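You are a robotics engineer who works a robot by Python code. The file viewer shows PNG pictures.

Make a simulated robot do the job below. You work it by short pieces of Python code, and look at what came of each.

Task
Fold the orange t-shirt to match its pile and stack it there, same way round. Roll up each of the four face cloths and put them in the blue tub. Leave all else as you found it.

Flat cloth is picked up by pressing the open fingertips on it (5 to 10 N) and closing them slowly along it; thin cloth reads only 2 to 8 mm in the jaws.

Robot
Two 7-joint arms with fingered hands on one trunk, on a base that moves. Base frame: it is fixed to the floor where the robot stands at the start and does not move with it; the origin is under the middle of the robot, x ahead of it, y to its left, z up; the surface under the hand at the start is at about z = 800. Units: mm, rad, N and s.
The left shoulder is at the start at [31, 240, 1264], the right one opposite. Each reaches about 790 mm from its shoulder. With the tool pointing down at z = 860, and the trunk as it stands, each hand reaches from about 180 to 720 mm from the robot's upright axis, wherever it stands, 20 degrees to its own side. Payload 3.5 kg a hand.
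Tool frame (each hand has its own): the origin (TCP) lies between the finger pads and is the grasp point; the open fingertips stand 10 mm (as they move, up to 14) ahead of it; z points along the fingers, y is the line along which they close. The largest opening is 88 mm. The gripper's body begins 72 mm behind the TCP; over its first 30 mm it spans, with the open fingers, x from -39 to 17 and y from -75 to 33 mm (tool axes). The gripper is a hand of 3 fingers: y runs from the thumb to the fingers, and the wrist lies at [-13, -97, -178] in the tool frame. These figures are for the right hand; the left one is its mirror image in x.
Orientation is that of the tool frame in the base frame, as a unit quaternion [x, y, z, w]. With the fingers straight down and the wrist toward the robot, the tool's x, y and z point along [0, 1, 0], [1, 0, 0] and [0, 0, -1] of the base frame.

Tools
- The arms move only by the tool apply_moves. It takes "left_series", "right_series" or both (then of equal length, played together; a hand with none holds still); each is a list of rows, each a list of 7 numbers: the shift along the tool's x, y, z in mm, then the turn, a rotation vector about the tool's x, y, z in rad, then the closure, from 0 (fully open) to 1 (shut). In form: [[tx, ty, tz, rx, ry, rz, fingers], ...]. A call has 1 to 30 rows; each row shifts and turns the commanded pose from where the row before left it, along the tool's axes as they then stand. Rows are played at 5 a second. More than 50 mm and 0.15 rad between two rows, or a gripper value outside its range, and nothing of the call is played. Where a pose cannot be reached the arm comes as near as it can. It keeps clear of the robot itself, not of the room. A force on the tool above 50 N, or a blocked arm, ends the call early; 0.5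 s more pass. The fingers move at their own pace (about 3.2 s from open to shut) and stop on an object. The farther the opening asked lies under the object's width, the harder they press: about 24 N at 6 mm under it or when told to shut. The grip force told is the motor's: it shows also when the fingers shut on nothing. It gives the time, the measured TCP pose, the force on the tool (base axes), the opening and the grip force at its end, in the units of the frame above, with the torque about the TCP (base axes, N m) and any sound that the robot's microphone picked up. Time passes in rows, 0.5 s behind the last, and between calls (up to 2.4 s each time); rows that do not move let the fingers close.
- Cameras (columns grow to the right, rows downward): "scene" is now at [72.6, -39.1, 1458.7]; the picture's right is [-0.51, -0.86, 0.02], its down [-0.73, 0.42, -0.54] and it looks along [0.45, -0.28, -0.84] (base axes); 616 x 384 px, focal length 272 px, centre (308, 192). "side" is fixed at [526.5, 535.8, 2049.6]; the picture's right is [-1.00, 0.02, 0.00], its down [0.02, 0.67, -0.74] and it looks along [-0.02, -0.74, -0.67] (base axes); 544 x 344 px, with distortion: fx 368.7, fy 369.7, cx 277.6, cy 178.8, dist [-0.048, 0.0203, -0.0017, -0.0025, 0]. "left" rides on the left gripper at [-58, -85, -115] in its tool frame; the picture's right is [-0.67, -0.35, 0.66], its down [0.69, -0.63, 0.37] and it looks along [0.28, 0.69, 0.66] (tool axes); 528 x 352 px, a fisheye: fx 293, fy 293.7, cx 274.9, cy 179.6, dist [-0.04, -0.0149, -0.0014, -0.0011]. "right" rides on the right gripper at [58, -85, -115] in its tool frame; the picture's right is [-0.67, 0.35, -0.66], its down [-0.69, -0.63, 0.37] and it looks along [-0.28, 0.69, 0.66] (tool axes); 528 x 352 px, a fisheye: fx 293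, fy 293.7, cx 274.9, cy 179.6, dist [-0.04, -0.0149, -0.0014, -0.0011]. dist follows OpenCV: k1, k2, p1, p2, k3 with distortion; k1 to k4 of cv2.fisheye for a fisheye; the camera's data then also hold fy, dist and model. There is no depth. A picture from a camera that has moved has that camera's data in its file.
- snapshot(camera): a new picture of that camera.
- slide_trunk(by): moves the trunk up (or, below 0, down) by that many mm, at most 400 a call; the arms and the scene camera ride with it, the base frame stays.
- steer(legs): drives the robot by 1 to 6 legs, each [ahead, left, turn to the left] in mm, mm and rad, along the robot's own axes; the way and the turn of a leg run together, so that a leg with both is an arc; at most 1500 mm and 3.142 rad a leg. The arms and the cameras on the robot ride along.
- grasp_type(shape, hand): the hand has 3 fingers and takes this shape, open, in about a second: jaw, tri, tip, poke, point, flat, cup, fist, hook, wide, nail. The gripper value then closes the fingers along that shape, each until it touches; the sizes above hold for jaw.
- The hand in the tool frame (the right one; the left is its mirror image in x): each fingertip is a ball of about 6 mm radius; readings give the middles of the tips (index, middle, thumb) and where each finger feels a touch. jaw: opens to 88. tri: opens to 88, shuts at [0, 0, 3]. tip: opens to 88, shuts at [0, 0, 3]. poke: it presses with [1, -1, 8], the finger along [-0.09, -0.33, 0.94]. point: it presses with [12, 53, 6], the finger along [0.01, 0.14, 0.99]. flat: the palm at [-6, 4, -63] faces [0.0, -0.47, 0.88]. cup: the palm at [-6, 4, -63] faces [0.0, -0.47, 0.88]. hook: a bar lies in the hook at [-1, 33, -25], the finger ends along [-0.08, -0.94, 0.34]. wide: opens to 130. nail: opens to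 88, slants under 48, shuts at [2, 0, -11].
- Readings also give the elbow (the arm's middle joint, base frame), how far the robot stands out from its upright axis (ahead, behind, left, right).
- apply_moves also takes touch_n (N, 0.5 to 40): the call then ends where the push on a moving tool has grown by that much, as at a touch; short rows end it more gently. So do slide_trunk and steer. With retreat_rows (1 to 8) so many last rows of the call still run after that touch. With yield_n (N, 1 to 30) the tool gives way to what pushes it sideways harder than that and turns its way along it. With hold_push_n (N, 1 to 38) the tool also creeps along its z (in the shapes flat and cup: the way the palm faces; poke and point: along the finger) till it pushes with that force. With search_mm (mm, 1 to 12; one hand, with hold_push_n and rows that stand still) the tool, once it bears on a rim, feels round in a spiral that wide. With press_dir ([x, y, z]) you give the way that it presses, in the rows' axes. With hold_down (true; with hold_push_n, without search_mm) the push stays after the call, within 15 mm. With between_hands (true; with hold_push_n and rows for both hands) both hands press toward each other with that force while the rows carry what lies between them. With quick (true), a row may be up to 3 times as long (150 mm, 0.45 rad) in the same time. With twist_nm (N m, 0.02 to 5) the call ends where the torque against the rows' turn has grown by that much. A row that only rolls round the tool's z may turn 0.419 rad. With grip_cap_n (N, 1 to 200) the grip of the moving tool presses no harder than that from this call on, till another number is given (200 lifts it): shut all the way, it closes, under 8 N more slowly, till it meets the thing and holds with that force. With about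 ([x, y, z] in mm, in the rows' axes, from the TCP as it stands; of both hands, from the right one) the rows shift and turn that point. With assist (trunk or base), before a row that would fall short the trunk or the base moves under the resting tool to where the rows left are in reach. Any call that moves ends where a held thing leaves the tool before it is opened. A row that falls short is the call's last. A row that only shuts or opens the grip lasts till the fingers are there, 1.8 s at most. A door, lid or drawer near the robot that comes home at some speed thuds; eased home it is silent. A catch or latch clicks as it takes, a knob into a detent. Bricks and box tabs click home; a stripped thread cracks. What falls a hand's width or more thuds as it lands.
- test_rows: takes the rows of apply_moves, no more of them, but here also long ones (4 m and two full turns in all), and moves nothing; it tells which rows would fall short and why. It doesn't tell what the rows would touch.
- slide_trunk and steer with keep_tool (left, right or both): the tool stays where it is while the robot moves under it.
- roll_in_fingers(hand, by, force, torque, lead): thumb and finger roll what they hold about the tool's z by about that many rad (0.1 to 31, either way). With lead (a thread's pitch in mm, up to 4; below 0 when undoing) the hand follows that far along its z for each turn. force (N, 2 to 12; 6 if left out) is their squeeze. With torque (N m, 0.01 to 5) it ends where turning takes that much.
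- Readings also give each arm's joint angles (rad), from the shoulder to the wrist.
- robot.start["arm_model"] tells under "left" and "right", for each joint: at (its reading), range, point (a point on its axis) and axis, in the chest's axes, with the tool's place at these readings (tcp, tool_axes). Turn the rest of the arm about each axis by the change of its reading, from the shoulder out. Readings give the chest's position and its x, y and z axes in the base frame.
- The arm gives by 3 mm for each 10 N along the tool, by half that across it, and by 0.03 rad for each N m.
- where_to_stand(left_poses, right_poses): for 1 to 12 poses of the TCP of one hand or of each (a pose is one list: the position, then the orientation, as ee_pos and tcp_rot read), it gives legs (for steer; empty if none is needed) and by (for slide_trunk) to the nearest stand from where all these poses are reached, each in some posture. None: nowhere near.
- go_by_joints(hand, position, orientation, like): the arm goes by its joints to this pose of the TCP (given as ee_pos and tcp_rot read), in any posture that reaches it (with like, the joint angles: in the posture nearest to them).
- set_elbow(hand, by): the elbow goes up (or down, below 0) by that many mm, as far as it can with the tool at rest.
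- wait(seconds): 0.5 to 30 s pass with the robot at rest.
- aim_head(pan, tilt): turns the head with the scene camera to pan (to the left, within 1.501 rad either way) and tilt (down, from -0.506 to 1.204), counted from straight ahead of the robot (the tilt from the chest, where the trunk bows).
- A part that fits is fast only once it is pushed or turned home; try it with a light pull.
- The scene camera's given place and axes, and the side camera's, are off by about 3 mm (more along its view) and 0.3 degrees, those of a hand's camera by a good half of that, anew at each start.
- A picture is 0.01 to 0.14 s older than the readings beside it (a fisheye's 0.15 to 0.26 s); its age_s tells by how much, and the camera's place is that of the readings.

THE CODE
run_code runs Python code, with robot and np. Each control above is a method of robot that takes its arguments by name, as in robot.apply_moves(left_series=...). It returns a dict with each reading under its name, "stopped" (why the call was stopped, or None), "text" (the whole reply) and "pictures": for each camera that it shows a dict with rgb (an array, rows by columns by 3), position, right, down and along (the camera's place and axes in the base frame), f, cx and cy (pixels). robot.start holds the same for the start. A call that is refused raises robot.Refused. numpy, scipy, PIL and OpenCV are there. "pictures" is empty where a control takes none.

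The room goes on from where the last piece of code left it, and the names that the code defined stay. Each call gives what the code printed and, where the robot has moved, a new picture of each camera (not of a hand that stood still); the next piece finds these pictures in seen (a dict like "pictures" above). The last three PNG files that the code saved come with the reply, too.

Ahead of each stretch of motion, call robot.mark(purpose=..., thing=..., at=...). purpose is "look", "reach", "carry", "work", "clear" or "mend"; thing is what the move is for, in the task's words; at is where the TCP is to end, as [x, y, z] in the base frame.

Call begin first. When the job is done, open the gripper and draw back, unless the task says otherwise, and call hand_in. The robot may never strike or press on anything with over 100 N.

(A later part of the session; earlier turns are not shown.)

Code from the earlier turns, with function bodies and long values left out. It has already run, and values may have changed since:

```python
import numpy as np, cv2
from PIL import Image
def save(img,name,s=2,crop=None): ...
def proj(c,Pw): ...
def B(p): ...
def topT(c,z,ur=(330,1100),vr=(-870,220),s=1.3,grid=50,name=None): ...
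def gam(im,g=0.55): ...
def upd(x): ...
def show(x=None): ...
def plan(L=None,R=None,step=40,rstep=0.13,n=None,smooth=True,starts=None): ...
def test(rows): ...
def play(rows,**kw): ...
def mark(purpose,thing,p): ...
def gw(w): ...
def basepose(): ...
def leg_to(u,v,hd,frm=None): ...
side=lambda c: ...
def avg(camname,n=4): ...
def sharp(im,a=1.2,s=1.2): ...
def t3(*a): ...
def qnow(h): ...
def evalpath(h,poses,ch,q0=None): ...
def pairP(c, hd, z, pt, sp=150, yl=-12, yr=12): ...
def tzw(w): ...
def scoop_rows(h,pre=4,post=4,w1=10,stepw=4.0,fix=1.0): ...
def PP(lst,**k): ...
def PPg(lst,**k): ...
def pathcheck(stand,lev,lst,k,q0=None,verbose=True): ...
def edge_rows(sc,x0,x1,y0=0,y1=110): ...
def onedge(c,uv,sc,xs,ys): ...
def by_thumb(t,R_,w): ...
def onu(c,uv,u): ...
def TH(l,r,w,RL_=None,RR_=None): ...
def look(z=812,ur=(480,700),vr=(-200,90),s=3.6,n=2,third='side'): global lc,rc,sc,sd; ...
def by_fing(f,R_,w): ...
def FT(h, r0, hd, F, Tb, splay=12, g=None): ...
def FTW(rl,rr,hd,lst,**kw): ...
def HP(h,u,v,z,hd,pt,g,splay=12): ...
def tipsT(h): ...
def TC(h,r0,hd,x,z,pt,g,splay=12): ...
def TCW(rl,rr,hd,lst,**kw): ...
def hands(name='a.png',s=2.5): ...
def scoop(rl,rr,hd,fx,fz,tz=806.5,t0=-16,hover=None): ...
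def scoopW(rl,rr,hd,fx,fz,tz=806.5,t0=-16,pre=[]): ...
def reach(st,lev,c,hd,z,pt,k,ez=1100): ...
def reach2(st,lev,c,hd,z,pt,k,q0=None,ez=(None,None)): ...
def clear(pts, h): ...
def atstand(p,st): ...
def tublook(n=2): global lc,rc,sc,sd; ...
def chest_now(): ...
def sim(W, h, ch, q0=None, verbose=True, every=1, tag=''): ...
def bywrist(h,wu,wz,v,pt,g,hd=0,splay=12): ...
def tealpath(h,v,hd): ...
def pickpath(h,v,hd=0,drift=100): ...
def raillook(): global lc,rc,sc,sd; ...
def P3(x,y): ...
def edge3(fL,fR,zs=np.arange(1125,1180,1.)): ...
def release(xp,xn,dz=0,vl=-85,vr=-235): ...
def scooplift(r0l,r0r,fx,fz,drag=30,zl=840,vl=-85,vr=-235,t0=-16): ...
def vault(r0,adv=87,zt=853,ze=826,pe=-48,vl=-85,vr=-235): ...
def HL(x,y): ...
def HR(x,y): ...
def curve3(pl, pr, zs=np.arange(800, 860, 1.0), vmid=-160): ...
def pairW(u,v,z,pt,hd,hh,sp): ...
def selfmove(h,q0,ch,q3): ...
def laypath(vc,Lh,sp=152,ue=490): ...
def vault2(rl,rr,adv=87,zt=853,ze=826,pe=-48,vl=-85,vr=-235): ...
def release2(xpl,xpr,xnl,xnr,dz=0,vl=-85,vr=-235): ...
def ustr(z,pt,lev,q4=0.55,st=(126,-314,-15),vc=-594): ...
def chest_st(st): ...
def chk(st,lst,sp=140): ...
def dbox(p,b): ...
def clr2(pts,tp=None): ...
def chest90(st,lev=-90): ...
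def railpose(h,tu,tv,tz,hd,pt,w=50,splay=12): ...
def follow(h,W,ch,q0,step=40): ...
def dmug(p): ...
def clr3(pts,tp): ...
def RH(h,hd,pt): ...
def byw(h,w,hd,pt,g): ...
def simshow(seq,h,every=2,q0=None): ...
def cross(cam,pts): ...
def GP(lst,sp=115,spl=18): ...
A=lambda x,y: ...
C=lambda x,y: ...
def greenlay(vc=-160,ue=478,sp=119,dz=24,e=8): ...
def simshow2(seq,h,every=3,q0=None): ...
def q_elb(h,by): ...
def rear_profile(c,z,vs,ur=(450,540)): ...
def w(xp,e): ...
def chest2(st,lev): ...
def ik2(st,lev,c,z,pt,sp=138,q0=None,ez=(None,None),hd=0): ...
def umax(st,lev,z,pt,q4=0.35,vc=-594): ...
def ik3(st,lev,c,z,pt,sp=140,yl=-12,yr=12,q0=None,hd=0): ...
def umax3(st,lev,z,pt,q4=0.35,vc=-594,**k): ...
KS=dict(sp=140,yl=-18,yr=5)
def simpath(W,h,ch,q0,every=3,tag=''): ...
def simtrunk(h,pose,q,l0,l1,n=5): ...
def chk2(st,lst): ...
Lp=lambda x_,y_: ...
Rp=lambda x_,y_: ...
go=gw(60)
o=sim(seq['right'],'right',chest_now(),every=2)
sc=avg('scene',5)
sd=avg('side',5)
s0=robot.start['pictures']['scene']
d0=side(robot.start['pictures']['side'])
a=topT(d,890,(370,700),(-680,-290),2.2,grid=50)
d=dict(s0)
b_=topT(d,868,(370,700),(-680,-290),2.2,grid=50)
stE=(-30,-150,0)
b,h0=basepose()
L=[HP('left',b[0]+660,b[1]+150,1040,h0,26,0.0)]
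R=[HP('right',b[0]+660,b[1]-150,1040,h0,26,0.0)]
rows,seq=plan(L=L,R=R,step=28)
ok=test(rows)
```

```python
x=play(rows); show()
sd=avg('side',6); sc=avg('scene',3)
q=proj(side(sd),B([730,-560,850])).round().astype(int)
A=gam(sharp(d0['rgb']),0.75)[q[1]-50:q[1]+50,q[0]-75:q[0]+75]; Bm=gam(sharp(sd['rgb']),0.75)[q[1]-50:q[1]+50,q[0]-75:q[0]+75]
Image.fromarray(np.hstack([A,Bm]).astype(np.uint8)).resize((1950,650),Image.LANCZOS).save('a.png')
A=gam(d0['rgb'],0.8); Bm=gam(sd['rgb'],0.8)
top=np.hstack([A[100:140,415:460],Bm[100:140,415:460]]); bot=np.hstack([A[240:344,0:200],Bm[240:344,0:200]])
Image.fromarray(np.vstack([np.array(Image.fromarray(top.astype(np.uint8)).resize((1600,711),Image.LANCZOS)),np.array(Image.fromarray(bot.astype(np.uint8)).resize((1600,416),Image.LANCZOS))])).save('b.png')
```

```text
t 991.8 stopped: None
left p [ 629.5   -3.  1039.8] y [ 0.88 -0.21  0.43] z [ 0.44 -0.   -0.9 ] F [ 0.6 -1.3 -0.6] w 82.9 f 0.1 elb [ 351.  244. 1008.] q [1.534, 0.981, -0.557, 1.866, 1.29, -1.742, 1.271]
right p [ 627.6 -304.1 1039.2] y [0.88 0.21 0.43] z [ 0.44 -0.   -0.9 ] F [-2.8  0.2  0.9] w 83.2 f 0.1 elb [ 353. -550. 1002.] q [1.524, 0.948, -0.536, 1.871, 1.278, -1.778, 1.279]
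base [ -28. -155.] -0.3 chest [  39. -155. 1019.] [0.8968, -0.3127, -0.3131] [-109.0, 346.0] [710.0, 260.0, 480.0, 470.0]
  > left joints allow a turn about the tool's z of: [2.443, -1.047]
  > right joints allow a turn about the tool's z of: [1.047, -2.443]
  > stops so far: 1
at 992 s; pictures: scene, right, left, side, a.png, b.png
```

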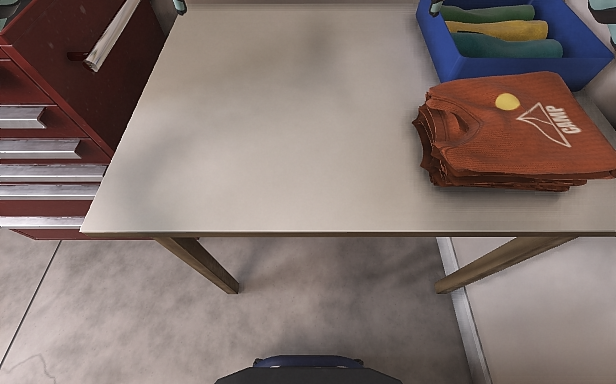

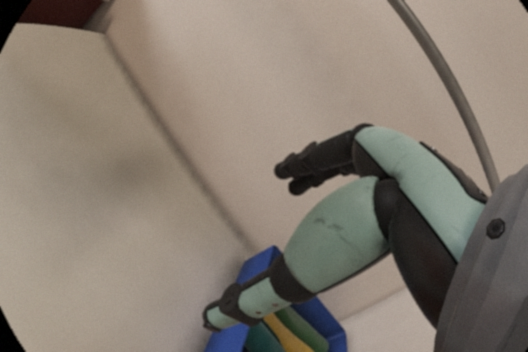

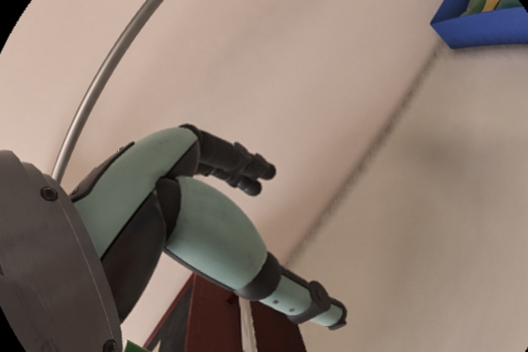

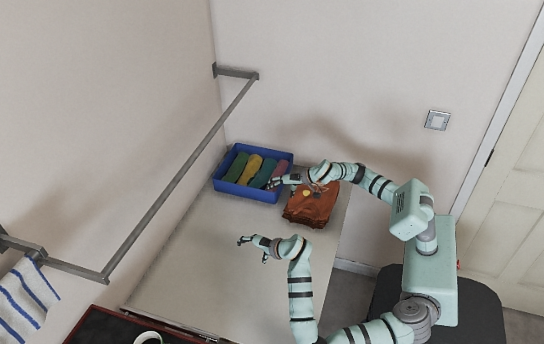

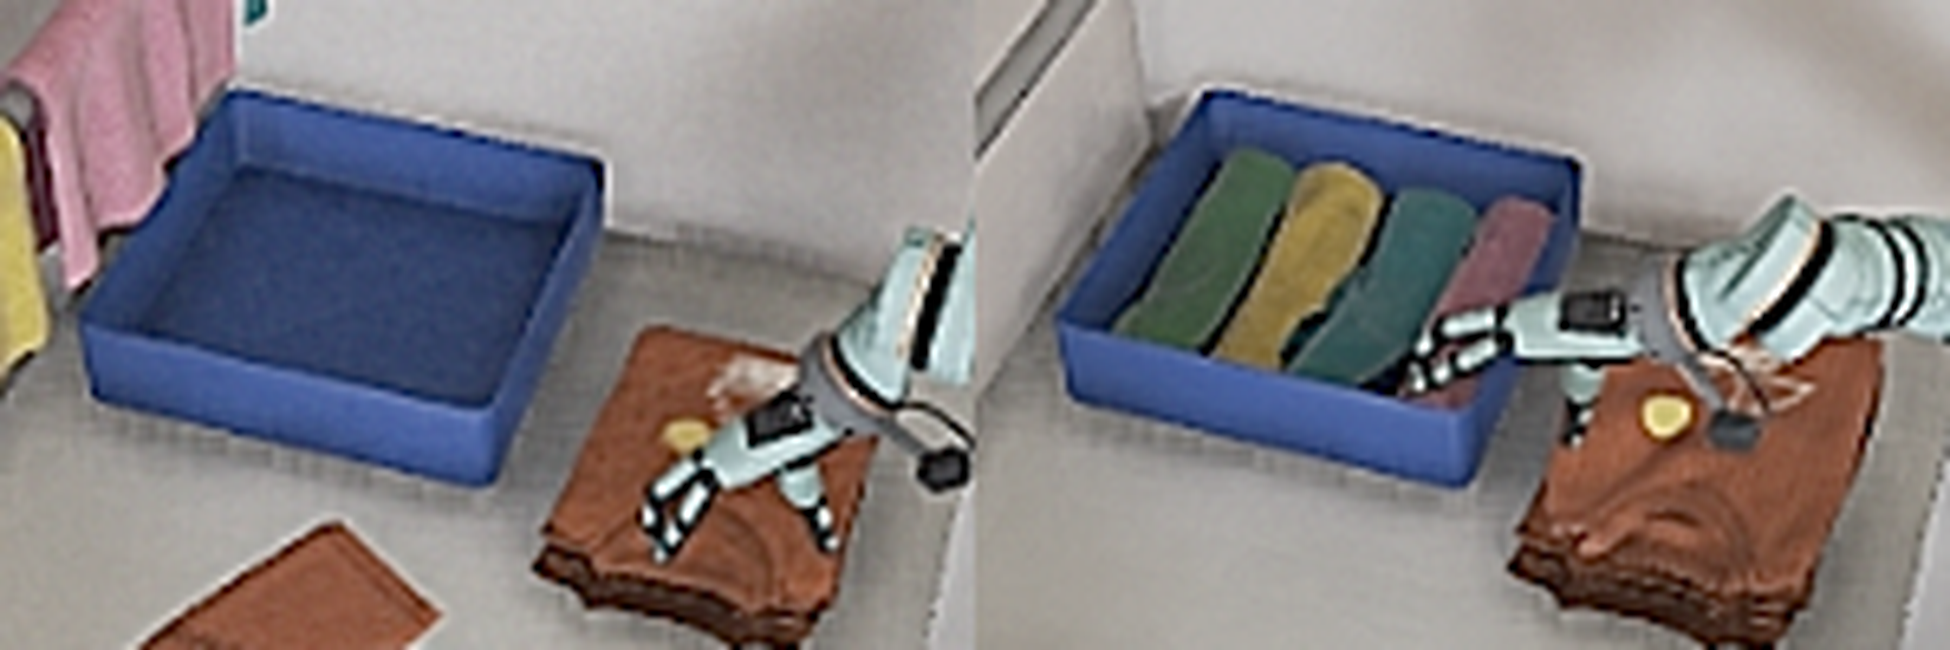

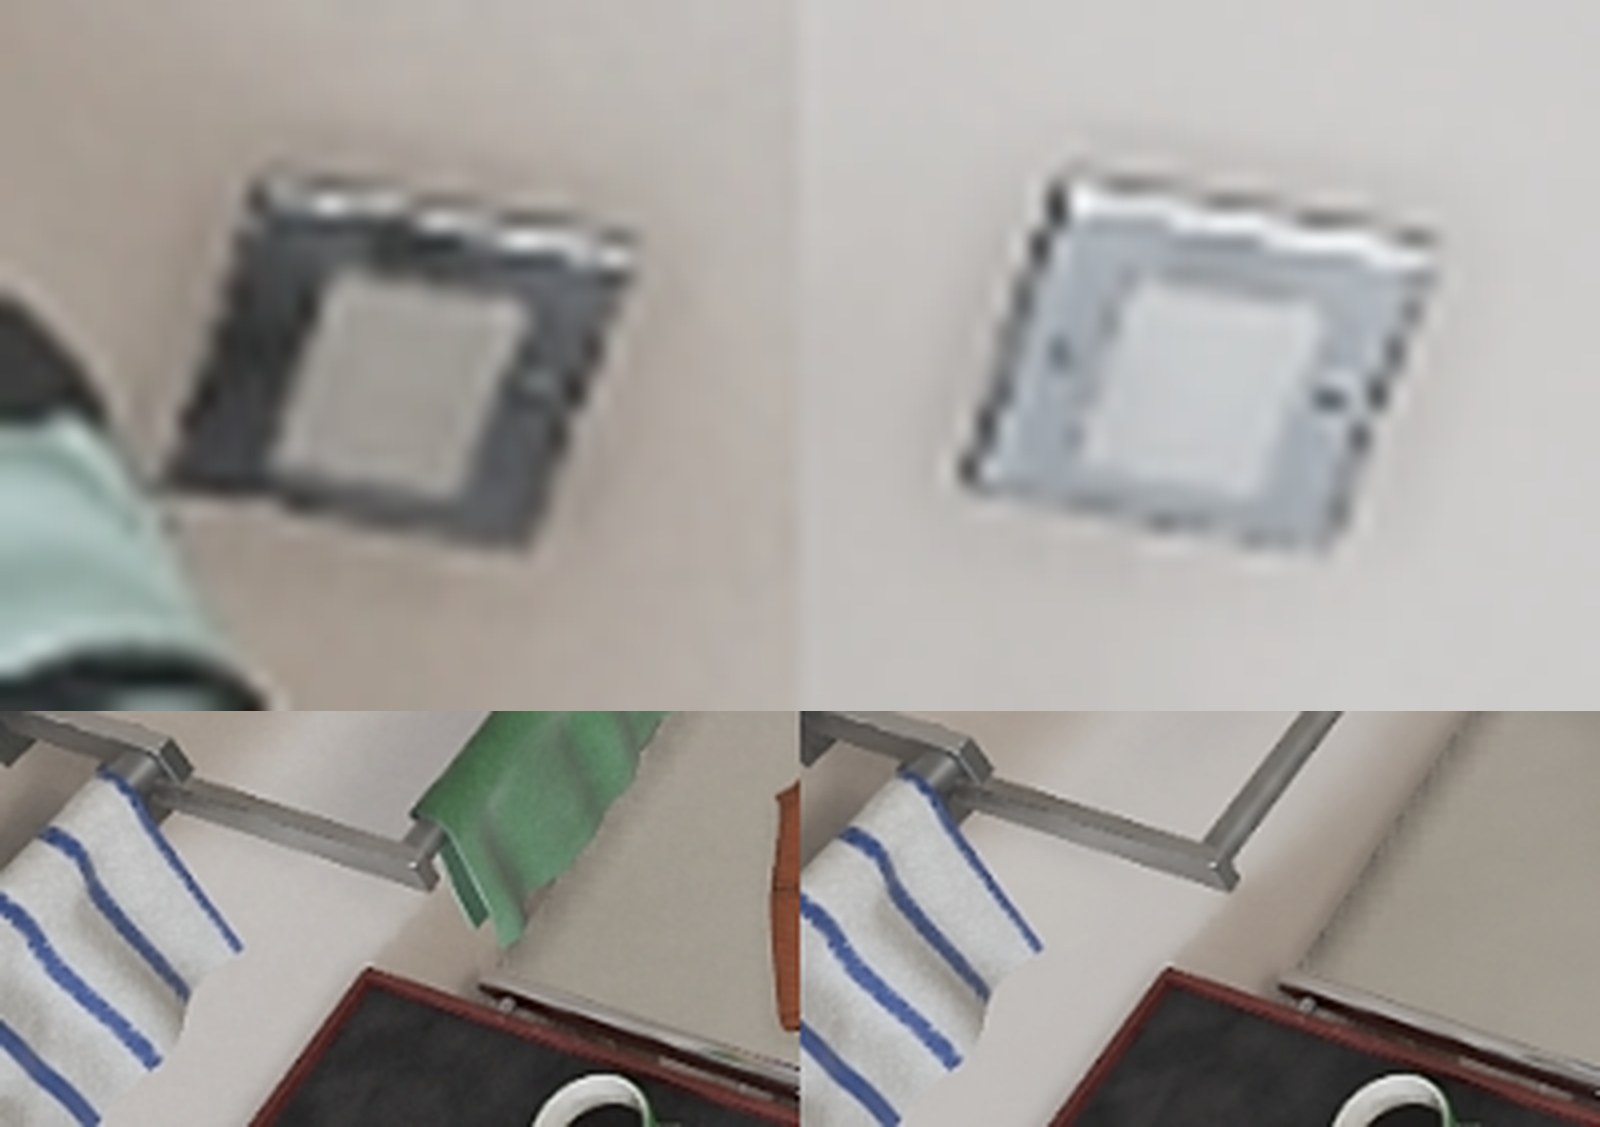

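Request:
hand_in()

```text
Handed in.
```

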